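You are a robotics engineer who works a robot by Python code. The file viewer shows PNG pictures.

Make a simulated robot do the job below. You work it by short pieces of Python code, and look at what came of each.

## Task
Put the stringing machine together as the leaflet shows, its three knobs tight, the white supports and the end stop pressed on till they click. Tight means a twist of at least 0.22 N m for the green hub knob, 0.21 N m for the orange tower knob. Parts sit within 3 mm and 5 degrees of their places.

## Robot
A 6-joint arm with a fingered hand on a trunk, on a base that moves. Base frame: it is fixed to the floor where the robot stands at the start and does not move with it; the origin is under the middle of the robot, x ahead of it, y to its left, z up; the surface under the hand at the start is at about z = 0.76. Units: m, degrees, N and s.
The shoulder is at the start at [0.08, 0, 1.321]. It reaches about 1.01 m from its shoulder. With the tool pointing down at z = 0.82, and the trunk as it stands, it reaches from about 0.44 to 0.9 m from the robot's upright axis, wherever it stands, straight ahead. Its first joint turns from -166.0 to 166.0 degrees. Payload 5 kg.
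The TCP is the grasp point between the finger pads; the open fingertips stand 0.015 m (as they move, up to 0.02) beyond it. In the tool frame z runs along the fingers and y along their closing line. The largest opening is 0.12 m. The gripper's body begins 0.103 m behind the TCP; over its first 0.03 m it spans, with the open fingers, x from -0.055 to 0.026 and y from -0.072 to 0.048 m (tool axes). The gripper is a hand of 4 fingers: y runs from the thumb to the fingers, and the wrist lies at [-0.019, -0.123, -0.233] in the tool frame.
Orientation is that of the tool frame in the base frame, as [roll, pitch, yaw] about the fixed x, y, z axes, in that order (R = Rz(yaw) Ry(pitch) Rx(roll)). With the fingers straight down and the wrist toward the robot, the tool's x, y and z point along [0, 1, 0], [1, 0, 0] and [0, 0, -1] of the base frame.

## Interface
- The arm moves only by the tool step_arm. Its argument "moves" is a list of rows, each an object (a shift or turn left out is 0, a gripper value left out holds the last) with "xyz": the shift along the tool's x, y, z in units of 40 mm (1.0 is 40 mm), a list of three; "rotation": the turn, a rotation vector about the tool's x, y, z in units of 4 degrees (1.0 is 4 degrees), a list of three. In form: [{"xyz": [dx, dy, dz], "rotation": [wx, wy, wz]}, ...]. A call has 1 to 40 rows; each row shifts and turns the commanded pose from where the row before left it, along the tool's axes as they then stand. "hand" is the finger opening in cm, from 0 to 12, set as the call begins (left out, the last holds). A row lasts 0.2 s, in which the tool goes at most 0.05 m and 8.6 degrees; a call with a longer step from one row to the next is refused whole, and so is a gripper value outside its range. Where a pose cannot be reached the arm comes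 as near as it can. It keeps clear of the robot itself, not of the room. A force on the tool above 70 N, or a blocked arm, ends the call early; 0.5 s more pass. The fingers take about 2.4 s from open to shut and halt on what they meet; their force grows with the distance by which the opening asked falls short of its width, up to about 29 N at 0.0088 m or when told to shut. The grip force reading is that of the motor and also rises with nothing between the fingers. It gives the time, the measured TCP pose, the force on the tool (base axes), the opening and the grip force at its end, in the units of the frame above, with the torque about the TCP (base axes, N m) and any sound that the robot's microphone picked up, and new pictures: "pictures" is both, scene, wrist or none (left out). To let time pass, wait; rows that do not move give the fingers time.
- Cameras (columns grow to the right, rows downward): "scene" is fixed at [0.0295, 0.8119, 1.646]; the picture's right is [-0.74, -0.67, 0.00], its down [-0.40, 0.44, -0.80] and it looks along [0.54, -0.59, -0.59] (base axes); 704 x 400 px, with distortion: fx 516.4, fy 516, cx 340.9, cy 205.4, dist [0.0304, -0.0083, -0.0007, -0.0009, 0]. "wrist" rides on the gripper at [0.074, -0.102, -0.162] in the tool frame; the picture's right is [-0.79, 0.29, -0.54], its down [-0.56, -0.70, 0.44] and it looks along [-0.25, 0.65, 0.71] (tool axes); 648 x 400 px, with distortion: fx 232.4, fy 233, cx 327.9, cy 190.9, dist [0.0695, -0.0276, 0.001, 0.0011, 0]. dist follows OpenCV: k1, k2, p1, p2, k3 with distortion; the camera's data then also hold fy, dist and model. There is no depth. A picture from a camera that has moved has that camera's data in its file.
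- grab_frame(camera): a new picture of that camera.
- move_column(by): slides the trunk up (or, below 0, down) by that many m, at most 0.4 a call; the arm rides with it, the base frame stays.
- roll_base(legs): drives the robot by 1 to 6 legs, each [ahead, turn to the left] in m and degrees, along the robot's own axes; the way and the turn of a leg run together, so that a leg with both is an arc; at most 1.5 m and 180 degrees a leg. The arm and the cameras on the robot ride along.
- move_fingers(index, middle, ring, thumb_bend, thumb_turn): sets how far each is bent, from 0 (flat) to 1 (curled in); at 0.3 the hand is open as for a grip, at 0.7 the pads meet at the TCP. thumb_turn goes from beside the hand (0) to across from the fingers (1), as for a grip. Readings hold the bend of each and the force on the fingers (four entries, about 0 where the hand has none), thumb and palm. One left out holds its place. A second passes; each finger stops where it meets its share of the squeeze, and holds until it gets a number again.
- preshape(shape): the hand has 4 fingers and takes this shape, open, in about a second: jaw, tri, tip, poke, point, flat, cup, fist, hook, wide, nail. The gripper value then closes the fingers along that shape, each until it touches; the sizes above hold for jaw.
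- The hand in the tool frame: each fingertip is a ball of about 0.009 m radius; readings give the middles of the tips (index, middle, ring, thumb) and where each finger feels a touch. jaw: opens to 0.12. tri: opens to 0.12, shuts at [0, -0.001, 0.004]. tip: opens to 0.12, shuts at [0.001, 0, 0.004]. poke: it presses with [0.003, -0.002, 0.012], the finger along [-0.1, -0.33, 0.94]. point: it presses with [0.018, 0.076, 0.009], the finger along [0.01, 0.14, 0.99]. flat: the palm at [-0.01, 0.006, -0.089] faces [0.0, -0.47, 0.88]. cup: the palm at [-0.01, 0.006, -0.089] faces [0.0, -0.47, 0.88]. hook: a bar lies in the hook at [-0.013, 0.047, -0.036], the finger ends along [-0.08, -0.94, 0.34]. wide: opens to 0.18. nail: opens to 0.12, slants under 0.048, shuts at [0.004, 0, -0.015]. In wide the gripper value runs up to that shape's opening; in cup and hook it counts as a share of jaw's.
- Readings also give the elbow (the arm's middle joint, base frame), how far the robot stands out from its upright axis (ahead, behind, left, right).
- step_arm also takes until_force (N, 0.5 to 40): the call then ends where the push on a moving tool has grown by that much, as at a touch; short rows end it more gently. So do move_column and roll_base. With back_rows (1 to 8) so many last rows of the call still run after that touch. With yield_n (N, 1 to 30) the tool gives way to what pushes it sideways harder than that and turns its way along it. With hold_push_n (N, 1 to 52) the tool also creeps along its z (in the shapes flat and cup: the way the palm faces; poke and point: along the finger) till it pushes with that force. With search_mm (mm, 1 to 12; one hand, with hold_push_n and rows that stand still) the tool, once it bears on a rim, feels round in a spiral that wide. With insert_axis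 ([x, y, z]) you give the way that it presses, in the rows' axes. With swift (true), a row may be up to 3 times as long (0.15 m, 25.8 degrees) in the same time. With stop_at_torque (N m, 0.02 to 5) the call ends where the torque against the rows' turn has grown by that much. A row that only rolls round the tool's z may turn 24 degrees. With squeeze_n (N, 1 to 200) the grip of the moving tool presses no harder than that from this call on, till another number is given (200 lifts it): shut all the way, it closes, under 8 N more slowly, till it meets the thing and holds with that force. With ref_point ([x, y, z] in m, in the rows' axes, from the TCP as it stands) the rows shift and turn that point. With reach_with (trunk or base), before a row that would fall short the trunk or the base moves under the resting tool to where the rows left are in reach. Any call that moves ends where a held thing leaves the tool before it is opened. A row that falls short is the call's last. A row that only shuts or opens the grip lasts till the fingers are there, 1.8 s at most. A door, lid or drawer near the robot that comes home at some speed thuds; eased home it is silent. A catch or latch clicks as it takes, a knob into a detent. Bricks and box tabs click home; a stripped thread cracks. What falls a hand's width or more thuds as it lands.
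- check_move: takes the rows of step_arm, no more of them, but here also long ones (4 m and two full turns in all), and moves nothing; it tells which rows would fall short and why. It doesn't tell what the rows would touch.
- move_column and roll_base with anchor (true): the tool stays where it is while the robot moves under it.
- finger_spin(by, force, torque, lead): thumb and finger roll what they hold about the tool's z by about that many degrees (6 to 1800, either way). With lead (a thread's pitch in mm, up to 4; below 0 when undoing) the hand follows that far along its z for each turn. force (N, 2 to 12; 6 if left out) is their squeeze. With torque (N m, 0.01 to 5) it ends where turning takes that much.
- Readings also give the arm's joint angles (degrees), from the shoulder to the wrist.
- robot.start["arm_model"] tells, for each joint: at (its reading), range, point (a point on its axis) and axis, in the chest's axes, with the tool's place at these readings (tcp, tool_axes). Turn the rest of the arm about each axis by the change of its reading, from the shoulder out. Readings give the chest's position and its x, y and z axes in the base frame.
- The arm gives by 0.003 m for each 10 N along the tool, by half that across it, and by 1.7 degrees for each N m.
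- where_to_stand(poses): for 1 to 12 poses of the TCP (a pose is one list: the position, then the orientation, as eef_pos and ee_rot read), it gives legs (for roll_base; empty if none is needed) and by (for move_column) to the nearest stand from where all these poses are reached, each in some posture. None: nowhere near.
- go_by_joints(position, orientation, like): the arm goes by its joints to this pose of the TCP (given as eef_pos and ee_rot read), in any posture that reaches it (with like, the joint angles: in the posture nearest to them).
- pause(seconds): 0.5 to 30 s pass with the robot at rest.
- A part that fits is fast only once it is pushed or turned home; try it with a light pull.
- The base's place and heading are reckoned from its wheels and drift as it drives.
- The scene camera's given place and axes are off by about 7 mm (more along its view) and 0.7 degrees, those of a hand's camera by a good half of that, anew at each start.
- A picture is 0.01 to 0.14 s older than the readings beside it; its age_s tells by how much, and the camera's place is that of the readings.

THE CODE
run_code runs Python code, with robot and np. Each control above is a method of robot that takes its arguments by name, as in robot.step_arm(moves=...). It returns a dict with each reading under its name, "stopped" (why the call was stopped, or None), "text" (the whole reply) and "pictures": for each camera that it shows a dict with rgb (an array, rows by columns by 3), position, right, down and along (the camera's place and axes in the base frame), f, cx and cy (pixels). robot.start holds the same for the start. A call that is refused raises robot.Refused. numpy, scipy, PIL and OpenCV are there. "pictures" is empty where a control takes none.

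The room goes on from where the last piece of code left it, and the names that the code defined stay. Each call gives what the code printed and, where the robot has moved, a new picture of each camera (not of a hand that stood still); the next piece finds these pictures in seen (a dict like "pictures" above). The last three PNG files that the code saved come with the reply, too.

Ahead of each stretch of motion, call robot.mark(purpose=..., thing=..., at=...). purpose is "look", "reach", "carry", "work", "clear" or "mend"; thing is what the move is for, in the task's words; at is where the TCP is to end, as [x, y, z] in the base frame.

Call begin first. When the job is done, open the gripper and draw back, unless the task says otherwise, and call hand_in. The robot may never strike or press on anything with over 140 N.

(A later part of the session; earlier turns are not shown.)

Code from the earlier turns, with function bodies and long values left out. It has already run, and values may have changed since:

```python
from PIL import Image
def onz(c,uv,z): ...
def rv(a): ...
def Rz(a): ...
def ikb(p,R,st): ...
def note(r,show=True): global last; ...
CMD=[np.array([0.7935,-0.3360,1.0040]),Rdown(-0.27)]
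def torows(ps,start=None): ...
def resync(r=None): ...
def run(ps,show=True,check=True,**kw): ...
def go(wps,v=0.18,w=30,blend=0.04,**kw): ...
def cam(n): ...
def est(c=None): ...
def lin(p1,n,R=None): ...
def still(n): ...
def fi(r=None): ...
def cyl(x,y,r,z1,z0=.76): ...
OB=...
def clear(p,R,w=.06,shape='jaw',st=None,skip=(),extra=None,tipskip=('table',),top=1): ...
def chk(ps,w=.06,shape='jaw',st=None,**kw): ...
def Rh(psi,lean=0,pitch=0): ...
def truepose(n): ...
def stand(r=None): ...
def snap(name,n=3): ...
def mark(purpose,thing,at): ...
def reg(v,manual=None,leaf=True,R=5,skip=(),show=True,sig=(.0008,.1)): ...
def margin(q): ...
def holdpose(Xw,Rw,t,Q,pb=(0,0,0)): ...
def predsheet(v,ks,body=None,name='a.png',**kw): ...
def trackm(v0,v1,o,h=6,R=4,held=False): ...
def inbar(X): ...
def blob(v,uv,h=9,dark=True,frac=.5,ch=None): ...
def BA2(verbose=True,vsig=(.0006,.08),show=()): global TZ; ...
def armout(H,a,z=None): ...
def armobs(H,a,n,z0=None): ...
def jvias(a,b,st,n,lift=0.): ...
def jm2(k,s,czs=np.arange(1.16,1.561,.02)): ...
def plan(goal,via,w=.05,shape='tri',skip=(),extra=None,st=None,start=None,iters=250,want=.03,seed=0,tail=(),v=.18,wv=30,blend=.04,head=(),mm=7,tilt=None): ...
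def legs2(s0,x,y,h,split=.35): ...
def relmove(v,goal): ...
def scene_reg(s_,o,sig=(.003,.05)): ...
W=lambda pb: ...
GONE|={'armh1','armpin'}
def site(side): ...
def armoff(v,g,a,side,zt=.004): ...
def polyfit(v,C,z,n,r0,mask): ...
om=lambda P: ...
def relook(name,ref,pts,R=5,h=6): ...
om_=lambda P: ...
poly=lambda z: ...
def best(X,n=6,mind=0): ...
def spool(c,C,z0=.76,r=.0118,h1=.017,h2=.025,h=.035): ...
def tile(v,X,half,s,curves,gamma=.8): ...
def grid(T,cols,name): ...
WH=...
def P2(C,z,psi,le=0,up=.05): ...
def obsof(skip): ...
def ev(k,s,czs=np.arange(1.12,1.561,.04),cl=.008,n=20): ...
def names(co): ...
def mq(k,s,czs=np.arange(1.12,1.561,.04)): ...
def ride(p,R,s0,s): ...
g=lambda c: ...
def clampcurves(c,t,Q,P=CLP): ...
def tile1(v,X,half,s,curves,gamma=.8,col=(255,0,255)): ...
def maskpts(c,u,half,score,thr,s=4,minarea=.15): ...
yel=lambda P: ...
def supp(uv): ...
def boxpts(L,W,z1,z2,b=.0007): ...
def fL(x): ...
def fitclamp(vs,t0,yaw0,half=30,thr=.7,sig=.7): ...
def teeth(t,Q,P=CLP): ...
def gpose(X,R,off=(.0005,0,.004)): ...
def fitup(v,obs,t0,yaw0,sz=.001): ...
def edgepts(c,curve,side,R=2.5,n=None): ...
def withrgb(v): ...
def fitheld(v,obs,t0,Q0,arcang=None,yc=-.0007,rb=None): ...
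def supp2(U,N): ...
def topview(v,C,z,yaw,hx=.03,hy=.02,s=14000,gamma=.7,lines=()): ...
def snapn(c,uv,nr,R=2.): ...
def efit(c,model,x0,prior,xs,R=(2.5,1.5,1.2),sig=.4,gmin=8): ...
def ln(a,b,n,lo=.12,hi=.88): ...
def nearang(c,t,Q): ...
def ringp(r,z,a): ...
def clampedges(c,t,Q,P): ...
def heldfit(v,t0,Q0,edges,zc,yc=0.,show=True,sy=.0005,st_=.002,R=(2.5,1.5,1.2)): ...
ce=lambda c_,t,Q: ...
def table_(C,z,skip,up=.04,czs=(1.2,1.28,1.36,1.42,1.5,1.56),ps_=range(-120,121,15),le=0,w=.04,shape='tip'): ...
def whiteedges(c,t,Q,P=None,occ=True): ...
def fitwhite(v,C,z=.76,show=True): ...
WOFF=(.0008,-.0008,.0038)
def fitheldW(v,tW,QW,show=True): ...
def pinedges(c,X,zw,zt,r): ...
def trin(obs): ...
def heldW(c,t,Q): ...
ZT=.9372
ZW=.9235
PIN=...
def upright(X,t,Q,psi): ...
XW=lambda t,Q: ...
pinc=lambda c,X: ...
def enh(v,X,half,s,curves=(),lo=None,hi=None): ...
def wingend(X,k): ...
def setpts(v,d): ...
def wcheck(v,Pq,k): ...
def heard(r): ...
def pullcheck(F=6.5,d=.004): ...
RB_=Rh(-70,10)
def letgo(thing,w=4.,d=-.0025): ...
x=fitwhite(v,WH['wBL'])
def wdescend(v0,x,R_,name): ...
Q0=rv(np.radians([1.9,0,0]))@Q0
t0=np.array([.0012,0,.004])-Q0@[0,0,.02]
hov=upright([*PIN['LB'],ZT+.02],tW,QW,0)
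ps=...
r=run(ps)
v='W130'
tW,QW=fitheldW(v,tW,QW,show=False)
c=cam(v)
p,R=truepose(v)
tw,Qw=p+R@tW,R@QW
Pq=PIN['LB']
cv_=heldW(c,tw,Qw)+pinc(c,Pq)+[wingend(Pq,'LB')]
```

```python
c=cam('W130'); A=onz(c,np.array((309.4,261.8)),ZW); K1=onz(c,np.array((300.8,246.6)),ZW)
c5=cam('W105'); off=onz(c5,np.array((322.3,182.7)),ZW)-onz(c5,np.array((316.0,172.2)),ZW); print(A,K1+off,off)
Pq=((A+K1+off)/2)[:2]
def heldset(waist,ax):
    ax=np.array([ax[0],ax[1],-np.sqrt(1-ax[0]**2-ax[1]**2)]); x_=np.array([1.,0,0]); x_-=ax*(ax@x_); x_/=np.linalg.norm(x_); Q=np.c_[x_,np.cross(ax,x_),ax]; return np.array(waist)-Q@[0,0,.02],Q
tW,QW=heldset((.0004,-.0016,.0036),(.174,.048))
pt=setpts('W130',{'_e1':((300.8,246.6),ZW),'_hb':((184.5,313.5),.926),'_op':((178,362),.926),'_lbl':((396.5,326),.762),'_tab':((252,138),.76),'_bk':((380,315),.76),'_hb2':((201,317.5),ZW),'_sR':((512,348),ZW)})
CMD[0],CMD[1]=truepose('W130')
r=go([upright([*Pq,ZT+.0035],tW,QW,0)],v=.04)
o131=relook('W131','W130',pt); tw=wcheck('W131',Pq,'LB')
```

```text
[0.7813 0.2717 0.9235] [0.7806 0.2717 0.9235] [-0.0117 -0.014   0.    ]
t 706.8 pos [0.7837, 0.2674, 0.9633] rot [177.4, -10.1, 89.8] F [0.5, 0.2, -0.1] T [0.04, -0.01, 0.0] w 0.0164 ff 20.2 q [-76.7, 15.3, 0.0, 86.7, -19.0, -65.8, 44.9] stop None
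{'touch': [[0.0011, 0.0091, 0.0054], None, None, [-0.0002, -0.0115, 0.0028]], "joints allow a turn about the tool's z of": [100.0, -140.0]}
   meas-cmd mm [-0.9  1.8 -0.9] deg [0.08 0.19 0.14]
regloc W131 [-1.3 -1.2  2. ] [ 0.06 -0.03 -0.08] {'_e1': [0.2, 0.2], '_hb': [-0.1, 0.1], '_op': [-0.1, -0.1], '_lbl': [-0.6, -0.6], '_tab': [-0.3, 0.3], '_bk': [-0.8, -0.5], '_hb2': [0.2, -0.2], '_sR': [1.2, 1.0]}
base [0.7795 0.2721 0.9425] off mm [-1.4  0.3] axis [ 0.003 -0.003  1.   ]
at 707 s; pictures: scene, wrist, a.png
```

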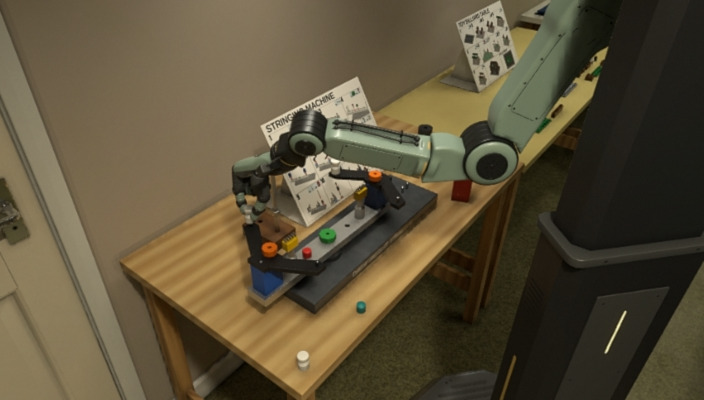

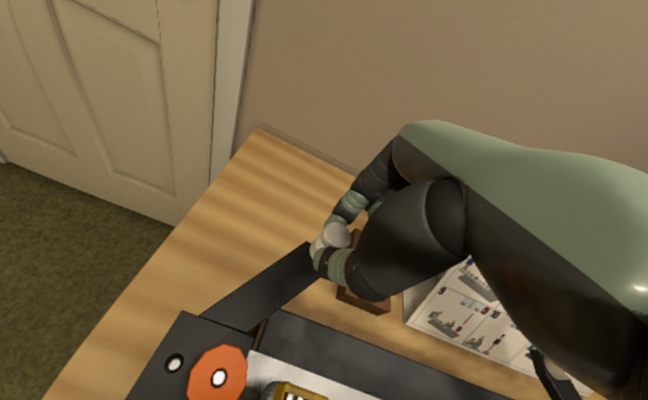

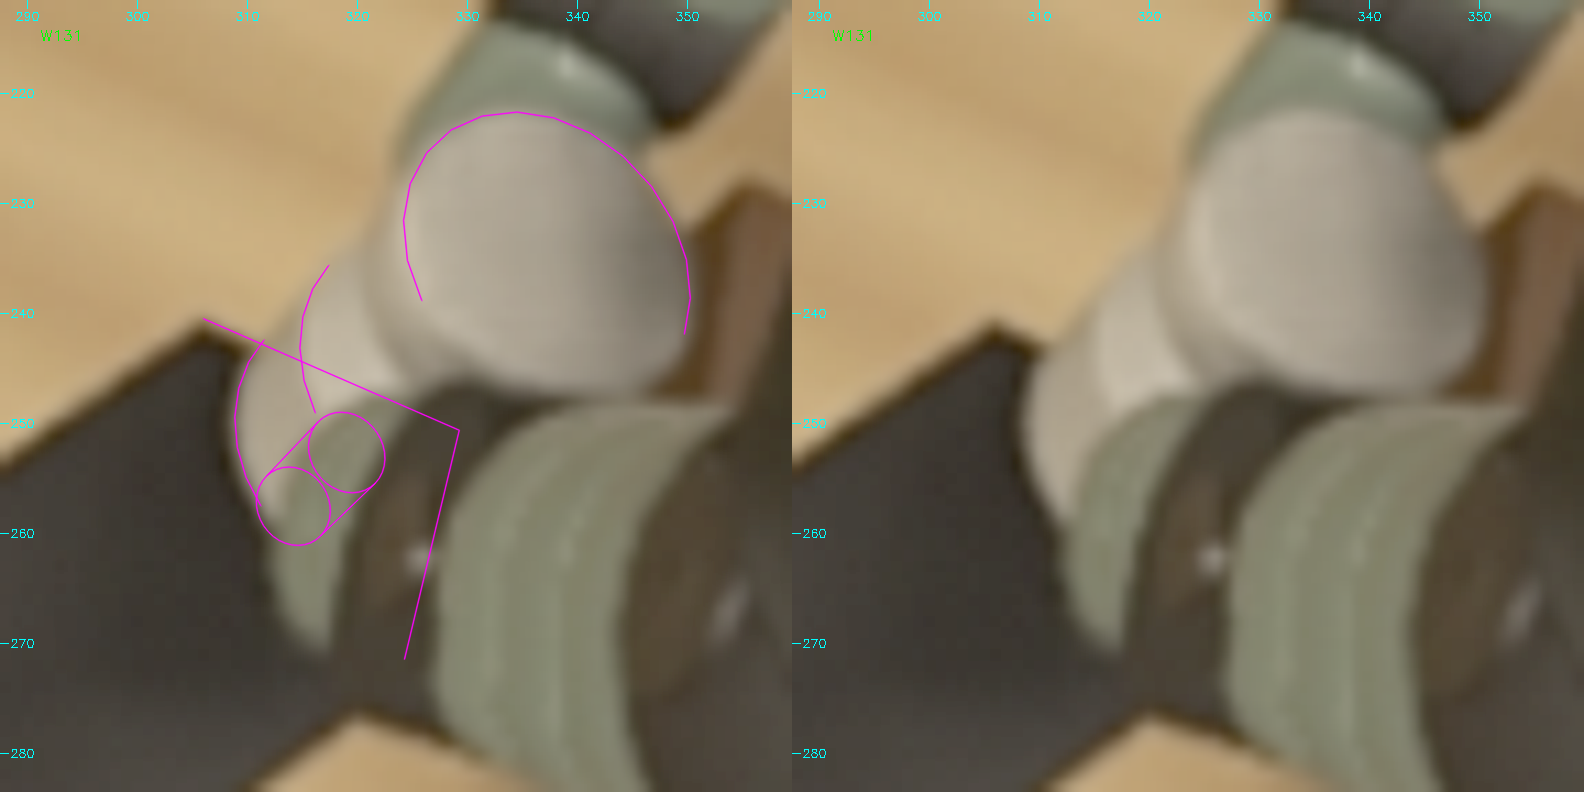

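```python
def wlower(v0,Pq,psi,name,k,o0,bias=(0,0)):
    CMD[0],CMD[1]=truepose(v0); X=Pq+np.array(bias)
    p1,R1=upright([*X,ZT+.003],tW,QW,psi); p2,_=upright([*X,ZW-.002],tW,QW,psi)
    ps=lin(p1,2,R1)+[(p1+(p2-p1)*i/7,R1) for i in range(1,8)]
    r=run(ps,until_force=4); fi()
    o=relook(name,v0,o0); return o,wcheck(name,Pq,k)
o132,tw=wlower('W131',Pq,0,'W132','LB',{k:x for k,x in o131.items() if k!='_sR'},bias=(-.0004,0))
```

```text
t 708.3 pos [0.7865, 0.266, 0.9624] rot [177.4, -10.2, 89.8] F [0.2, 0.2, 1.8] T [0.01, 0.05, -0.01] w 0.0164 ff 19.8 q [-76.6, 15.6, 0.0, 86.0, -19.1, -65.3, 45.0] stop stopped in row 5: the force on the tool changed by as much as was asked; the commanded pose now lies on the row's line, as far along as the tool got
{'touch': [[0.0015, 0.0103, 0.0045], None, None, [-0.0005, -0.0125, 0.0028]], "joints allow a turn about the tool's z of": [100.0, -140.0], 'stopped in row 5': "the force on the tool changed by as much as was asked; the commanded pose now lies on the row's line, as far along as the tool got"}
   tips [0.0023, 0.0138, 0.0042] [-0.0111, -0.0036, -0.069] [0.0001, -0.017, 0.0038] forces [18.2, 0.0, 0.1, 0.0, 18.9, 0.0] bend [0.66, 1.0, 1.0, 0.64, 1.0]
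regloc W132 [-1.1 -0.2  0.8] [ 0.11 -0.04 -0.  ] {'_e1': [1.2, 0.1], '_hb': [-0.2, -0.0], '_op': [-0.3, 0.1], '_lbl': [-0.0, -0.3], '_tab': [0.2, 0.1], '_bk': [-0.4, -0.1], '_hb2': [0.4, -0.1]}
base [0.7816 0.273  0.9393] off mm [0.7 1.3] axis [ 0.002 -0.003  1.   ]
at 708 s; pictures: scene, wrist, a.png
```

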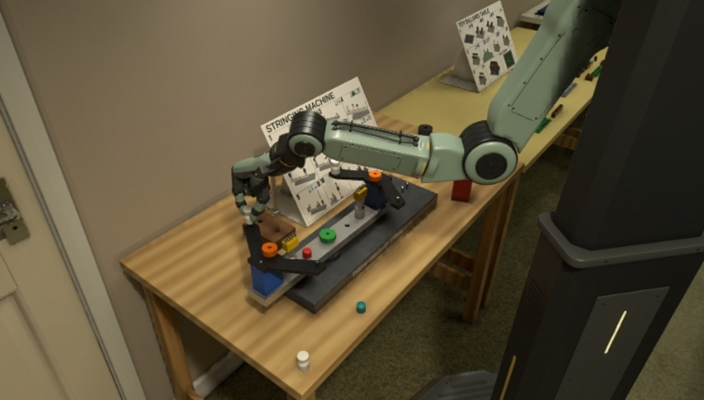

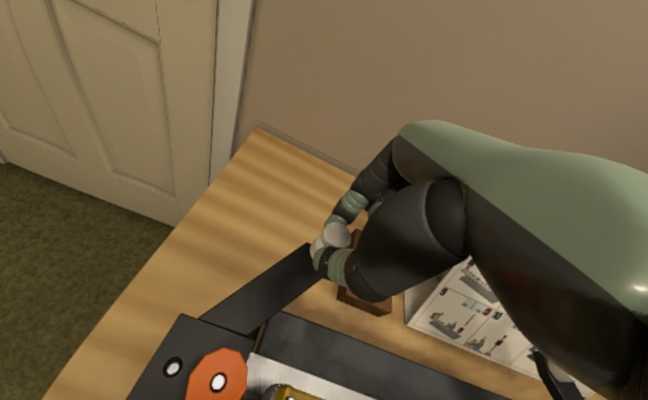

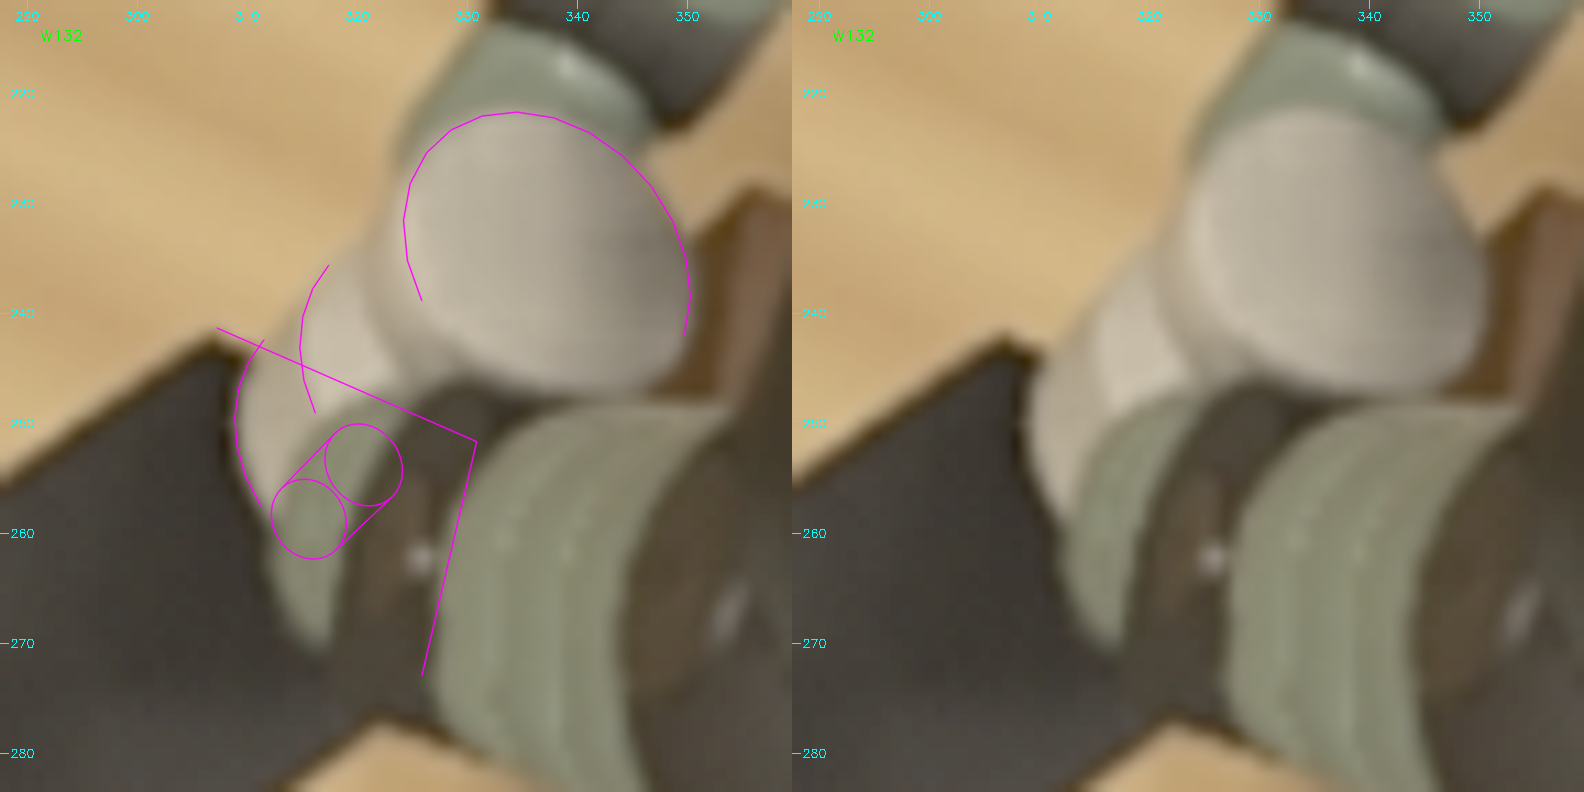

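```python
CMD[0],CMD[1]=truepose('W132')
X=Pq+[0,.0004]; p1,R1=upright([*X,.9393],tW,QW,0); p2,_=upright([*X,ZW-.002],tW,QW,0)
mark('work','white support',p2)
r=run(lin(p1,2,R1)+[(p1+(p2-p1)*i/8,R1) for i in range(1,9)],until_force=8); fi()
o133=relook('W133','W132',o132); tw=wcheck('W133',Pq,'LB')
```

```text
t 711.1 pos [0.7852, 0.2672, 0.9499] rot [176.7, -9.9, 89.9] F [0.1, 0.4, 1.6] T [0.04, -0.02, 0.01] w 0.0163 ff 19.7 q [-76.9, 15.1, 0.0, 84.3, -20.0, -63.0, 46.1] stop stopped in row 10: the force on the tool changed by as much as was asked; the commanded pose now lies on the row's line, as far along as the tool got
{'touch': [[0.0012, 0.0102, 0.0039], None, None, [-0.0002, -0.0114, 0.0029]], "joints allow a turn about the tool's z of": [100.0, -130.0], 'stopped in row 10': "the force on the tool changed by as much as was asked; the commanded pose now lies on the row's line, as far along as the tool got"}
   tips [0.0023, 0.0138, 0.0042] [-0.0111, -0.0036, -0.069] [0.0018, -0.0174, 0.0033] forces [19.0, 0.1, 0.0, 0.1, 20.1, 0.1] bend [0.66, 1.0, 1.0, 0.63, 1.0]
regloc W133 [-1.5  0.3 -0.1] [ 0.13  0.01 -0.1 ] {'_e1': [1.3, 0.2], '_hb': [-0.2, -0.1], '_op': [-0.4, 0.1], '_lbl': [-0.0, -0.5], '_tab': [0.4, 0.2], '_bk': [-0.7, 0.0], '_hb2': [0.5, -0.1]}
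base [0.7801 0.2724 0.9267] off mm [-0.9  0.7] axis [-0.009 -0.001  1.   ]
at 711 s; pictures: scene, wrist, a.png
```

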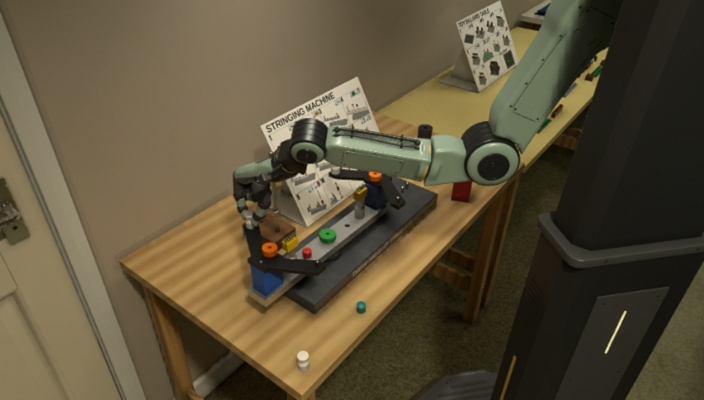

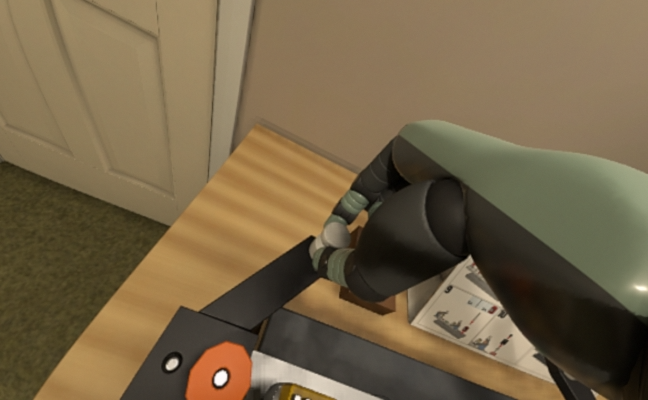

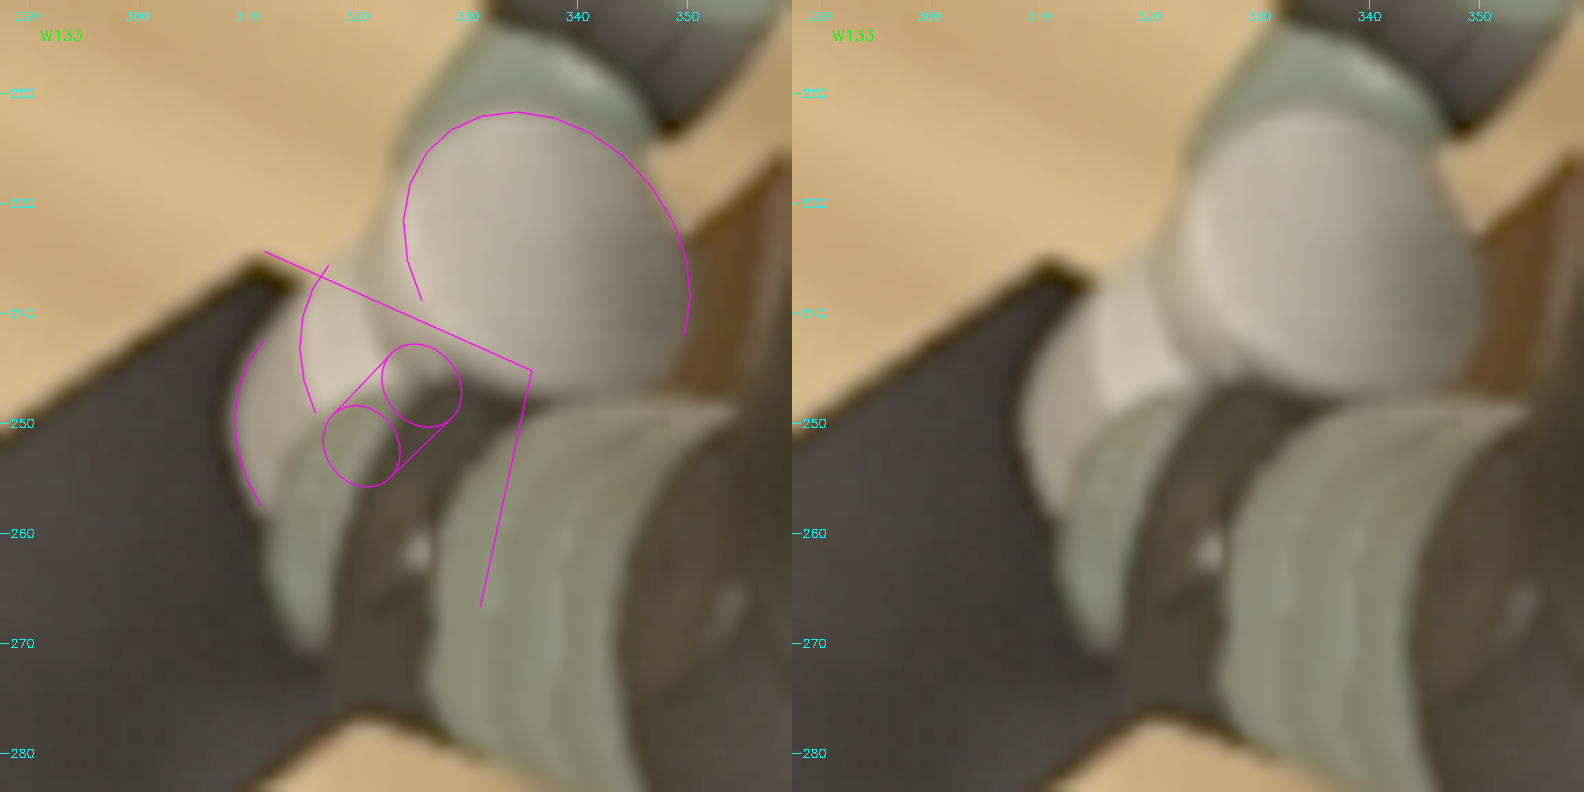

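```python
def presshome(F=17,d=.011):
    r=run(lin(CMD[0]-[0,0,d],8),until_force=F); fi(); return r
r=presshome()
if 'heard' in r:
    r=pullcheck(F=6.5,d=.0035); fi()
o134=relook('W134','W133',o133); tw=wcheck('W134',Pq,'LB')
```

```text
t 713.5 pos [0.785, 0.2673, 0.9482] rot [176.9, -10.1, 89.8] F [1.1, 0.1, 3.2] T [0.03, 0.05, -0.04] w 0.0168 ff 19.8 q [-76.9, 15.2, 0.0, 83.9, -19.9, -62.9, 46.1] stop stopped in row 8: the force on the tool changed by as much as was asked; the commanded pose now lies on the row's line, as far along as the tool got
{'touch': [[0.0016, 0.0088, 0.0036], None, None, [0.0001, -0.0123, 0.0029]], "joints allow a turn about the tool's z of": [100.0, -130.0], 'heard': 'snap', 'stopped in row 8': "the force on the tool changed by as much as was asked; the commanded pose now lies on the row's line, as far along as the tool got"}
   tips [0.0012, 0.0131, 0.0035] [-0.0111, -0.0036, -0.069] [0.0003, -0.0184, 0.0009] forces [19.6, 0.0, 0.1, 0.0, 19.9, 0.0] bend [0.67, 1.0, 1.0, 0.63, 1.0]
t 714.5 pos [0.7851, 0.2673, 0.9484] rot [177.0, -10.0, 89.8] F [-0.4, -0.5, 0.2] T [0.0, -0.02, -0.04] w 0.0168 ff 20.1 q [-76.9, 15.1, 0.0, 84.2, -19.9, -63.1, 46.0] stop None
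{'touch': [[0.0006, 0.0088, 0.003], None, None, [0.0006, -0.0117, 0.0024]], "joints allow a turn about the tool's z of": [100.0, -140.0]}
   meas-cmd mm [ 0.1  0.  -3.3] deg [-0.1   0.1   0.02]
{}
rose mm 0.2
   tips [0.0012, 0.0131, 0.0035] [-0.0111, -0.0036, -0.069] [0.0003, -0.0184, 0.0009] forces [18.9, 0.0, 0.0, 0.1, 19.4, 0.0] bend [0.67, 1.0, 1.0, 0.63, 1.0]
regloc W134 [-0.9  0.   1.5] [ 0.13 -0.04 -0.02] {'_e1': [1.3, 0.1], '_hb': [-0.1, -0.2], '_op': [-0.5, 0.2], '_lbl': [-0.0, -0.4], '_tab': [0.4, 0.3], '_bk': [-0.9, -0.1], '_hb2': [0.5, -0.0]}
base [0.7803 0.2726 0.9254] off mm [-0.6  0.9] axis [-0.004 -0.001  1.   ]
at 715 s; pictures: scene, wrist, a.png
```

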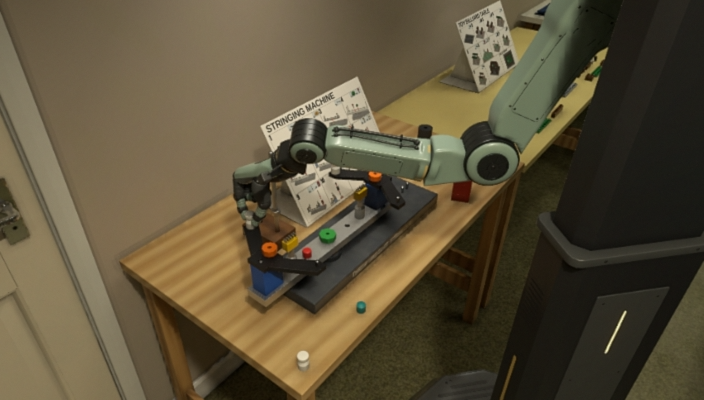

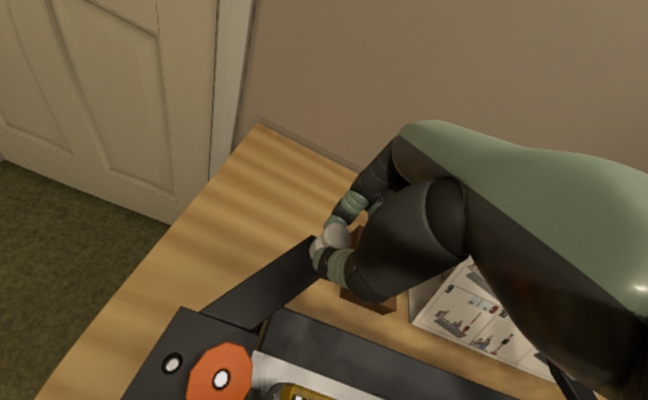

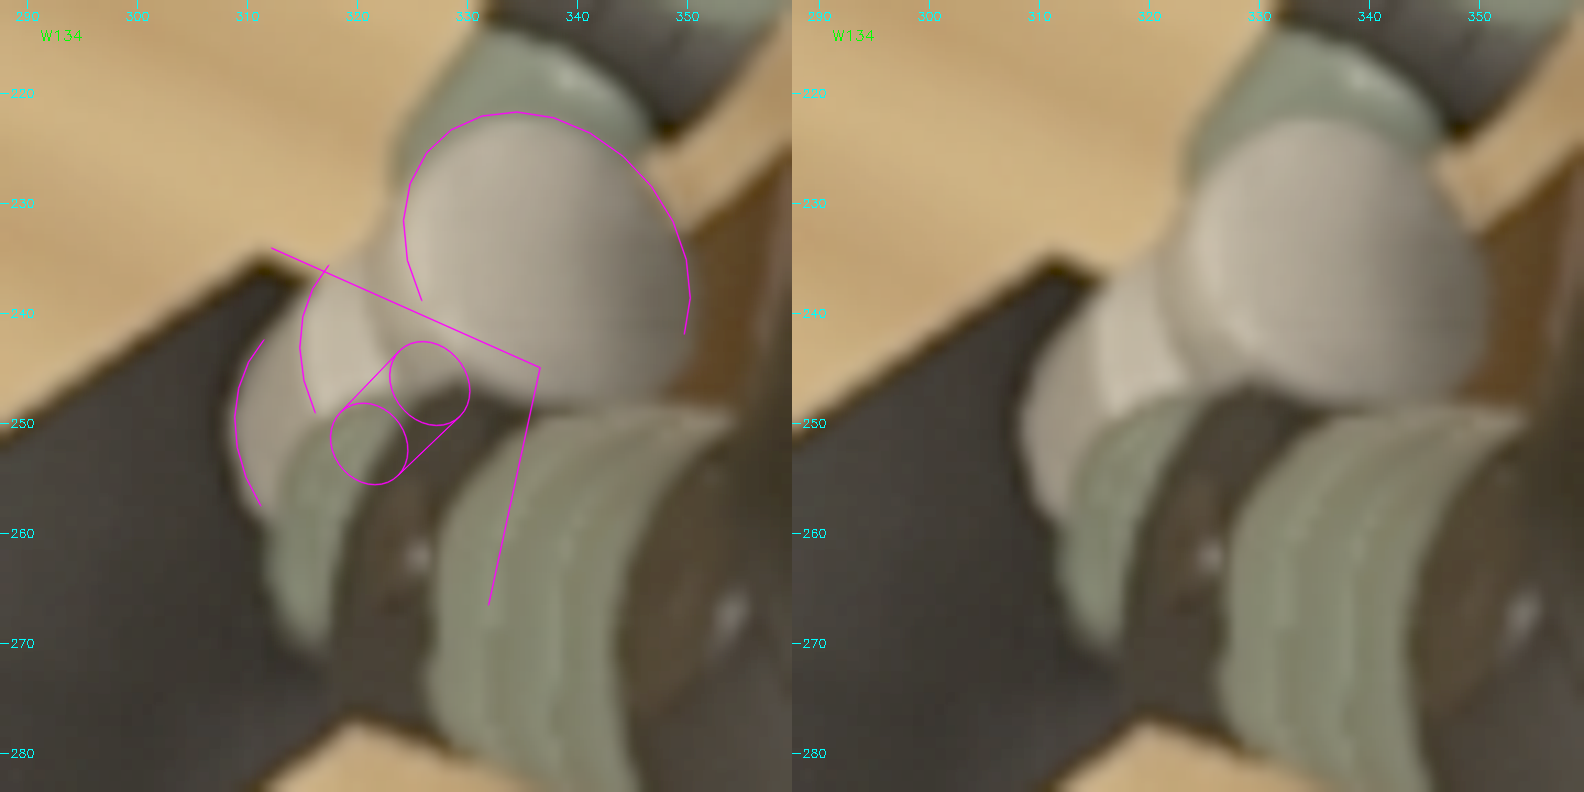

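```python
r=pullcheck(F=4,d=.003); fi()
OB.pop('pLB'); OB['sLB']=cyl(.779,.2725,.012,.959,.9235)
st=stand(); print(st); res=[]
for psi in range(30,121,10):
  for le in (-20,-10,0,10):
    R_=Rh(psi,le); p_=gpose([*WH['wFL'],.78],R_,WOFF)[0]; m=min(margin(ikb(p_+[0,0,d],R_,st)) for d in (0,.05))
    o=min(clear(p_+[0,0,d],R_,.04,'tip',st,skip=('wFL','table'))[0] for d in (0,.025,.05,.08))
    mp=max((round(min(margin(ikb(np.array([*PIN['LF'],z]),Rh(a,le),st)) for z in (.948,.985))),a) for a in range(45,121,15))
    res.append((round(m),o,psi,le,mp))
for x in sorted(res,key=lambda x:-min(x[0],x[1][0]*600))[:14]: print(x)
```

```text
t 715.6 pos [0.7851, 0.2675, 0.9484] rot [176.9, -9.9, 89.9] F [-1.5, -1.0, -1.3] T [-0.01, -0.03, -0.04] w 0.0168 ff 20.7 q [-76.9, 15.1, 0.0, 84.2, -19.9, -63.0, 46.1] stop stopped in row 3: the force on the tool changed by as much as was asked; the commanded pose now lies on the row's line, as far along as the tool got
{'touch': [[0.0009, 0.0091, 0.0023], None, None, [0.0, -0.012, 0.0021]], "joints allow a turn about the tool's z of": [100.0, -140.0], 'stopped in row 3': "the force on the tool changed by as much as was asked; the commanded pose now lies on the row's line, as far along as the tool got"}
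{'stopped in row 3': "the force on the tool changed by as much as was asked; the commanded pose now lies on the row's line, as far along as the tool got"}
rose mm 0.0
   tips [0.0012, 0.0131, 0.0035] [-0.0111, -0.0036, -0.069] [0.0003, -0.0184, 0.0009] forces [18.0, 0.0, 0.0, 0.0, 19.7, 0.0] bend [0.67, 1.0, 1.0, 0.63, 1.0]
(0.2109890203598845, -0.04870835654773825, -37.2870399883545, 1.5343)
(10, (0.022, 'eLF', 'flange'), 110, -20, (16, 120))
(9, (0.022, 'eLF', 'palm'), 70, 0, (20, 105))
(9, (0.025, 'eLF', 'flange'), 90, -10, (20, 120))
(9, (0.036, 'eLF', 'flange'), 100, -20, (16, 120))
(10, (0.014, 'eLF', 'flange'), 100, -10, (20, 120))
(8, (0.019, 'eLF', 'palm'), 40, 10, (22, 90))
(8, (0.026, 'eLF', 'palm'), 60, 0, (20, 105))
(8, (0.037, 'eLF', 'flange'), 80, -10, (20, 120))
(8, (0.05, 'eLF', 'flange'), 90, -20, (16, 120))
(7, (0.023, 'eLF', 'palm'), 30, 10, (22, 90))
(7, (0.034, 'eLF', 'palm'), 50, 0, (20, 105))
(7, (0.045, 'eLF', 'palm'), 70, -10, (20, 120))
(7, (0.06, 'eLF', 'palm'), 80, -20, (16, 120))
(10, (0.011, 'eLF', 'flange'), 80, 0, (20, 105))
at 716 s; pictures: scene, wrist
```

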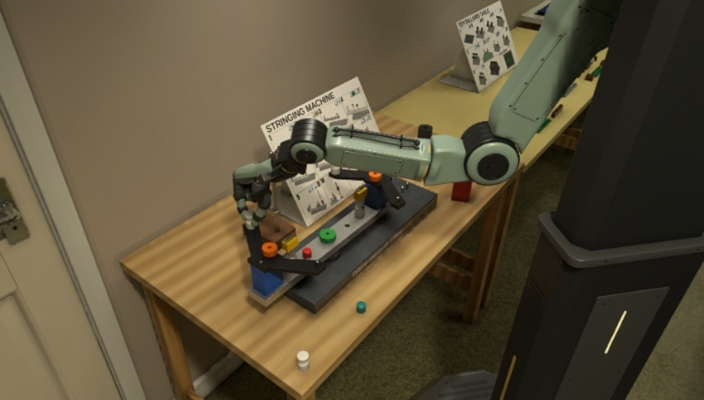

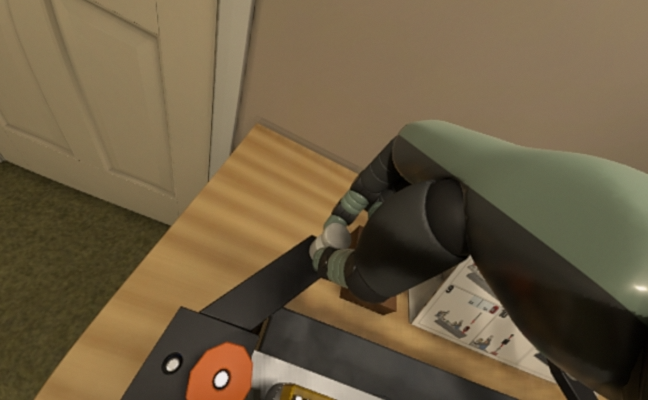

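```python
RF_=Rh(68); gW=gpose([*WH['wFL'],.78],RF_,WOFF); hovW=(gW[0]+[0,0,.045],RF_)
CMD[0],CMD[1]=est()
ps=plan(hovW,[(np.array([.66,.33,1.01]),Rh(30,5)),(np.array([.53,.38,.92]),Rh(62))],w=.04,shape='tip',skip=('sLB','wFL'),head=[(CMD[0]+[0,0,.045],CMD[1])],iters=250,v=.2,want=.03,mm=8,blend=.025)
rows=torows(ps); print(robot.check_move(moves=rows)['text'][:200])
print(robot.check_move(moves=torows(ps+[gW])[:40])['text'][:200])
```

```text
rows 16 min joint margin 8 at 11 [(0.016, 'mL1', 'tip', 0), (0.018, 'eLB', 'tip', 0), (0.031, 'knL', 'tip', 5), (0.031, 'mL0', 'tip', 8)]
via [([0.661, 0.344, 0.987], 29, 5), ([0.577, 0.376, 0.901], 50, 6)] len 0.39
every row is in reach
fingertips at the last pose, as now bent (base frame): [[0.525, 0.384, 0.827], [0.531, 0.364, 0.9], [0.551, 0.354, 0.908], [0.515, 0.355, 0.829]]
every row is in reach
fingertips at the last pose, as now bent (base frame): [[0.525, 0.384, 0.782], [0.531, 0.364, 0.855], [0.551, 0.354, 0.863], [0.515, 0.355, 0.784]]
at 716 s; pictures: scene, wrist
```

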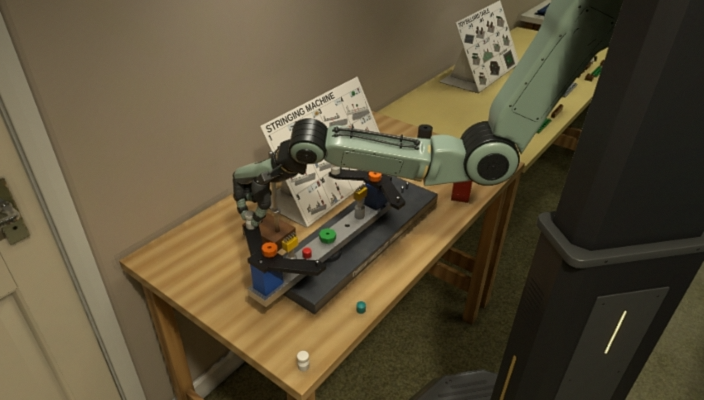

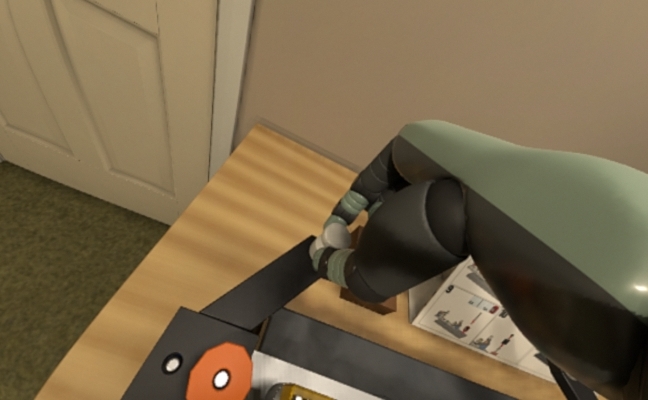

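```python
print([(round(float(clear(p,R,.04,'tip',stand(),skip=[k for k in OB if k!='sLB'])[0][0]),3),round(p[2],3)) for p,R in ps[:5]])
mark('clear','white support',CMD[0]+[0,0,.04])
r=run(still(5),hand=4,show=False); fi()
mark('reach','white support',gW[0])
r=run(ps)
v='W135'; snap(v); x=fitwhite(v,WH['wFL']); print(truepose(v)[0],gW[0])
```

```text
[(0.003, np.float64(0.956)), (0.008, np.float64(0.977)), (0.022, np.float64(0.992)), (0.024, np.float64(0.991)), (0.041, np.float64(0.99))]
{'mean force': [0.11, -0.06, -0.26], "joints allow a turn about the tool's z of": [100.0, -140.0]}
   tips [0.0003, 0.0282, 0.0049] [-0.0119, -0.0047, -0.0561] [-0.0001, -0.0311, 0.0033] forces [0.0, 0.0, 0.0, 0.0, 0.0, 0.0] bend [0.56, 0.93, 0.95, 0.57, 1.0]
t 721.4 pos [0.5238, 0.3708, 0.83] rot [-179.8, 0.1, 157.3] F [0.3, 0.4, 0.8] T [-0.03, 0.02, 0.02] w 0.0404 ff 0.0 q [-95.4, 5.6, 0.0, 79.3, 7.7, -48.6, -12.9] stop None
{"joints allow a turn about the tool's z of": [120.0, -90.0]}
   meas-cmd mm [ 1.  -1.6  1.2] deg [-0.22 -0.02 -0.15]
W135 white at [0.5175 0.3766 0.76  ] med 0.13
[0.5197 0.3747 0.8294] [0.5195 0.3749 0.7838]
at 721 s; pictures: scene, wrist, a.png
```

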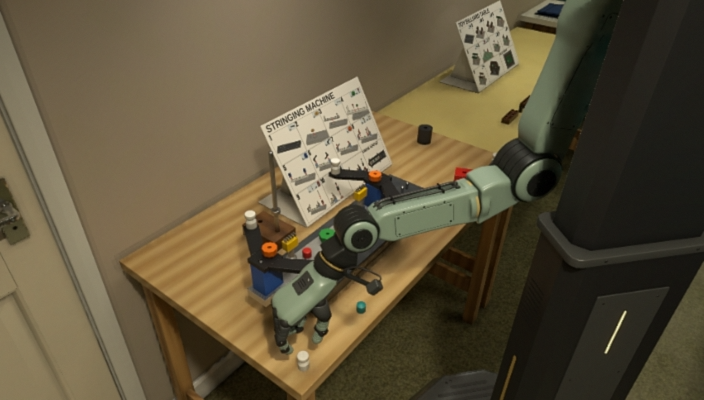

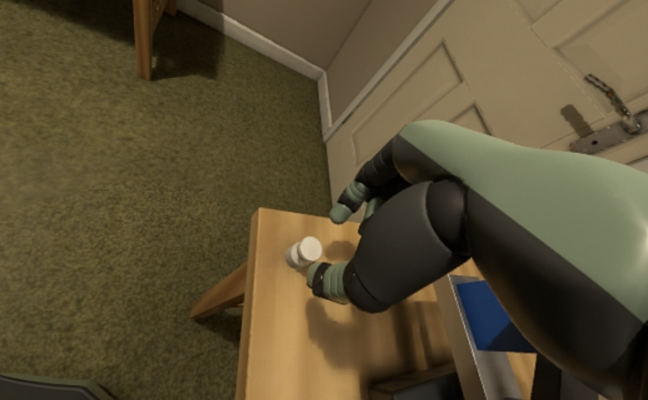

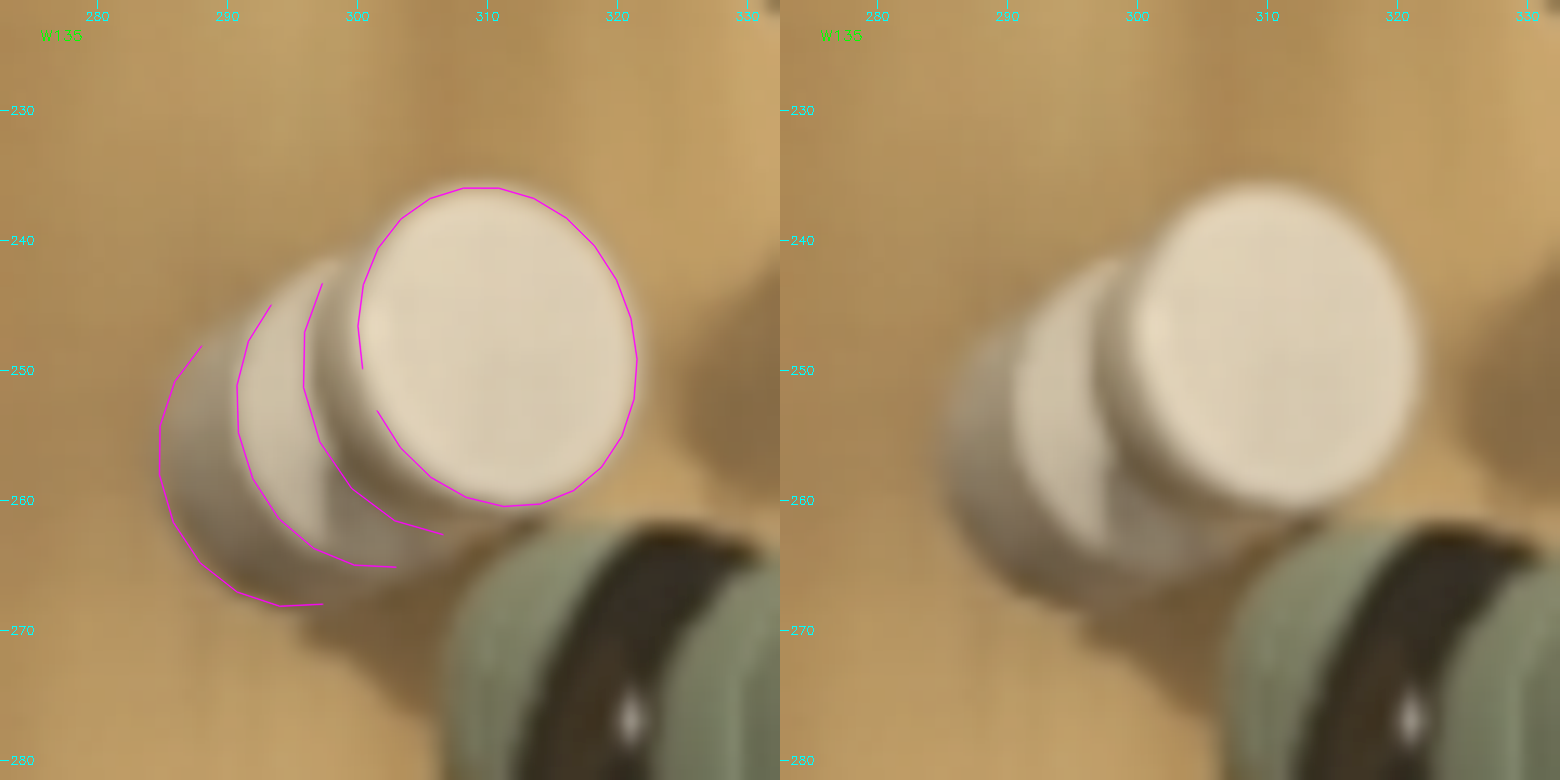

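```python
w_=wdescend('W135',x,RF_,'W136')
```

```text
t 723.1 pos [0.5225, 0.3732, 0.7835] rot [-179.8, 0.0, 157.2] F [-0.4, 0.0, 0.4] T [-0.02, -0.01, -0.01] w 0.0404 ff 0.0 q [-95.7, 7.6, 0.0, 68.7, 8.6, -40.3, -14.1] stop None
{"joints allow a turn about the tool's z of": [100.0, -70.0]}
   meas-cmd mm [ 0.7 -1.2  0. ] deg [-0.19  0.08 -0.25]
   tips [0.0003, 0.0282, 0.0049] [-0.0119, -0.0047, -0.0561] [-0.0001, -0.0311, 0.0033] forces [0.1, 0.0, 0.1, 0.0, 0.0, 0.1] bend [0.56, 0.93, 0.95, 0.57, 1.0]
W136 white at [0.518  0.3751 0.7601] med 0.29
[0.5181 0.3747 0.7849] [0.5185 0.377  0.7835] waist in tool [0.0003 0.0004 0.0048]
at 723 s; pictures: scene, wrist, a.png
```

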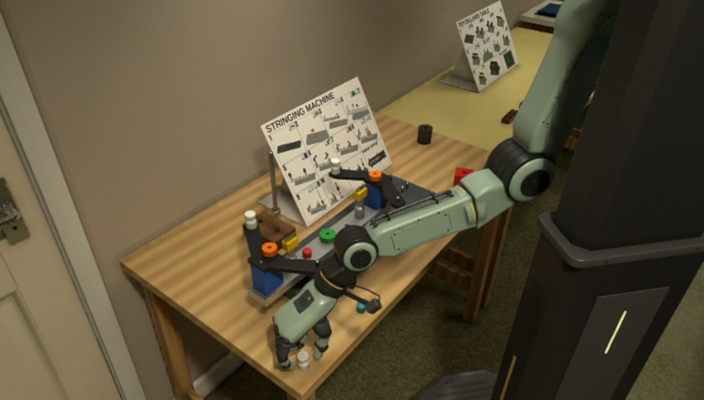

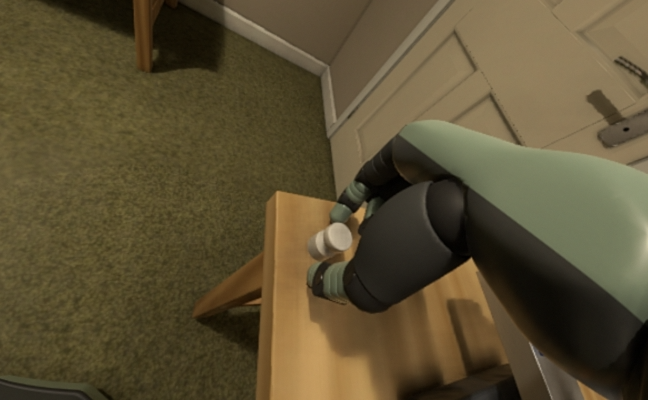

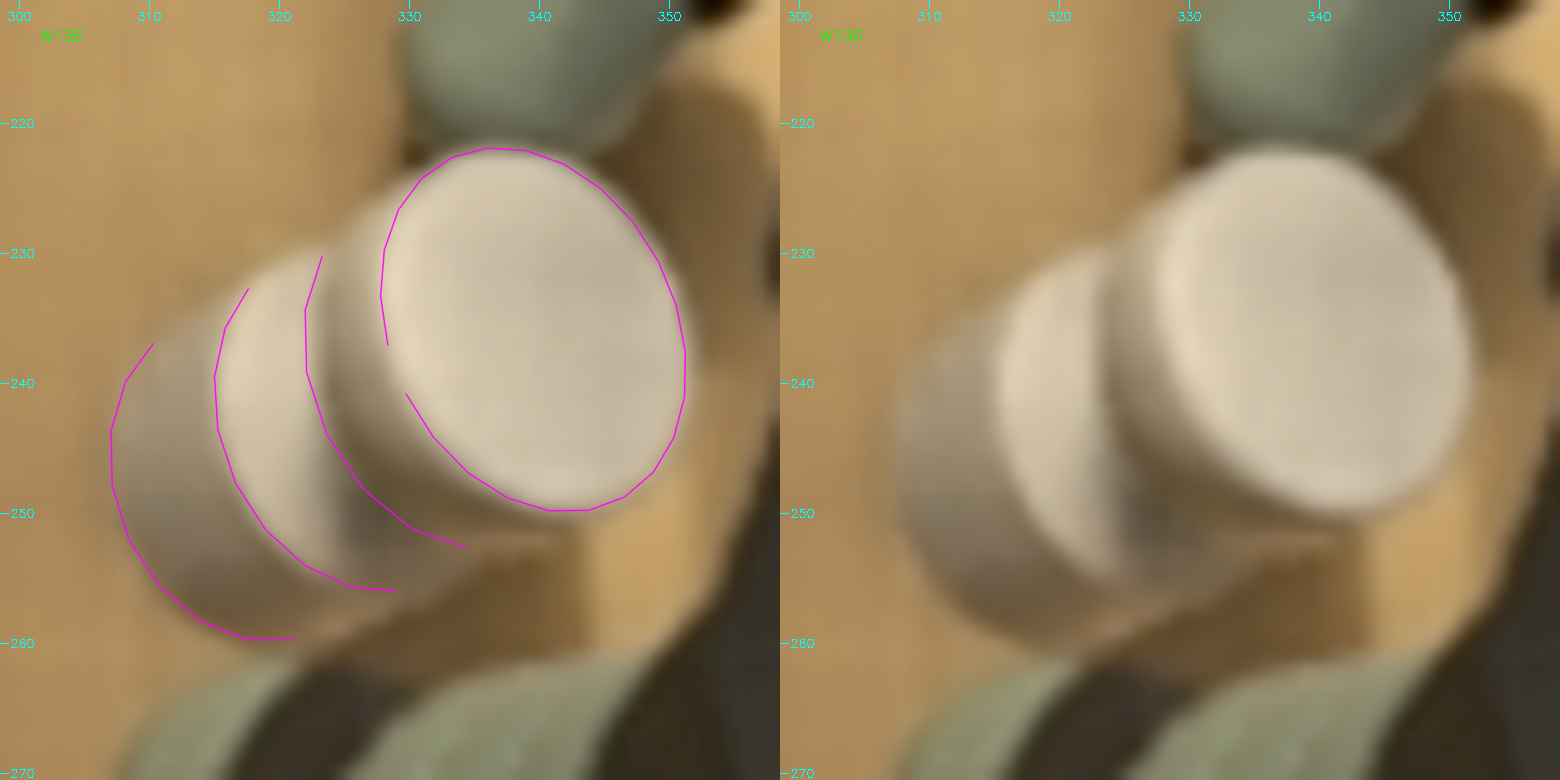

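```python
r=run(still(7),hand=0,squeeze_n=20); fi()
OB.pop('wFL')
snap('W137'); tW,QW=fitheldW('W137',*heldset((.001,-.0005,.004),(0,.03)),show=False); w137=(tW+QW@[0,0,.02],QW[:,2].copy())
CMD[0],CMD[1]=est()
hov=upright([*PIN['LF'],ZT+.022],tW,QW,80)
ps=plan(hov,[(np.array([.53,.34,.96]),Rh(75))],w=.02,shape='tip',skip=('pLF','eLF','table'),extra=XW(tW,QW),head=[(CMD[0]+[0,0,.05],CMD[1])],tail=[(hov[0]+[-.008,.018,.012],hov[1])],v=.2,blend=.025,iters=80,tilt=0,mm=8)
chk(ps[3:],.02,'tip',stand(),extra=XW(tW,QW),tipskip=())
mark('carry','white support',hov[0]-[0,0,.035])
r=run(ps); fi()
def whover(v,k):
    global tW,QW
    snap(v,6); reg(v); tW,QW=fitheldW(v,tW,QW,show=False); c=cam(v); p,R=truepose(v); tw,Qw=p+R@tW,R@QW; print(tw,Qw[:,2])
    Pq=PIN[k]; cv_=heldW(c,tw,Qw)+pinc(c,Pq)+[wingend(Pq,k)]
    grid([tile1(v,tw,36,11,cv_,gamma=.6),enh(v,[*Pq,.93],22,18,hi=255*.62)],2,'a.png')
    Image.fromarray(c['rgb']).resize((1296,800)).save('b.png')
whover('W138','LF')
```

```text
t 725.8 pos [0.522, 0.3729, 0.7839] rot [-179.8, 0.1, 157.7] F [-0.2, 0.7, 0.0] T [0.0, 0.03, -0.02] w 0.0165 ff 19.6 q [-95.6, 7.5, 0.0, 68.9, 9.2, -40.4, -15.0] stop None
{'mean force': [0.09, -0.21, 0.06], 'touch': [[0.001, 0.0125, 0.0032], None, None, [-0.0008, -0.0107, 0.002]], "joints allow a turn about the tool's z of": [100.0, -70.0]}
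   meas-cmd mm [ 0.2 -1.5  0.4] deg [-0.22 -0.02  0.25]
   tips [0.0023, 0.0154, 0.0053] [-0.0113, -0.0029, -0.0692] [0.0005, -0.0159, 0.0023] forces [18.3, 0.0, 0.0, 0.1, 18.3, 0.1] bend [0.65, 1.0, 1.0, 0.65, 1.0]
W137 shift [-0.4  0.3 -1.1] rot [ 0.2 -1.3 -0. ] sd [0.3 0.5 0.7] [1.  0.5 5. ] med 0.16
  waist [ 0.0006 -0.0002  0.0029] axis [ 0.022  0.033 -0.999] yc -0.0002500000000000002
rows 10 min joint margin 9 at 0 [(0.03, 'mL2', 'held', 6), (0.064, 'mL0', 'curl', 3), (0.072, 'bar', 'curl', 0), (0.072, 'twL', 'curl', 3)]
via [([0.547, 0.324, 0.944], 75, 0)] len 0.26
rows 7 min joint margin 11 at 0 [(0.017, 'pLF', 'held', 6), (0.027, 'eLF', 'held', 3), (0.03, 'mL2', 'held', 3)]
t 728.3 pos [0.5798, 0.2591, 0.9804] rot [178.1, -1.8, 169.4] F [-0.1, 0.5, 0.0] T [0.02, 0.03, 0.05] w 0.0165 ff 20.7 q [-73.6, 1.4, 0.0, 108.4, 27.2, -81.4, -40.2] stop None
{'touch': [[0.001, 0.0123, 0.0034], None, None, [-0.0011, -0.0102, 0.002]], "joints allow a turn about the tool's z of": [120.0, -70.0]}
   meas-cmd mm [-0.4 -2.1 -1.7] deg [ 0.11  0.51 -0.07]
   tips [0.0017, 0.0161, 0.0035] [-0.0113, -0.0029, -0.0692] [0.0005, -0.0159, 0.0023] forces [18.7, 0.0, 0.1, 0.0, 18.6, 0.1] bend [0.65, 1.0, 1.0, 0.65, 1.0]
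no landmarks
W138 shift [ 0.1 -0.4 -0.6] rot [ 0.2 -0.1 -0. ] sd [0.4 0.6 0.9] [1.1 0.5 5. ] med 0.21
  waist [ 0.0007 -0.0006  0.0023] axis [ 0.025  0.036 -0.999] yc 9.99999999999994e-05
[0.5775 0.2631 0.9575] [ 0.0048 -0.0002  1.    ]
at 728 s; pictures: scene, wrist, a.png, b.png
```

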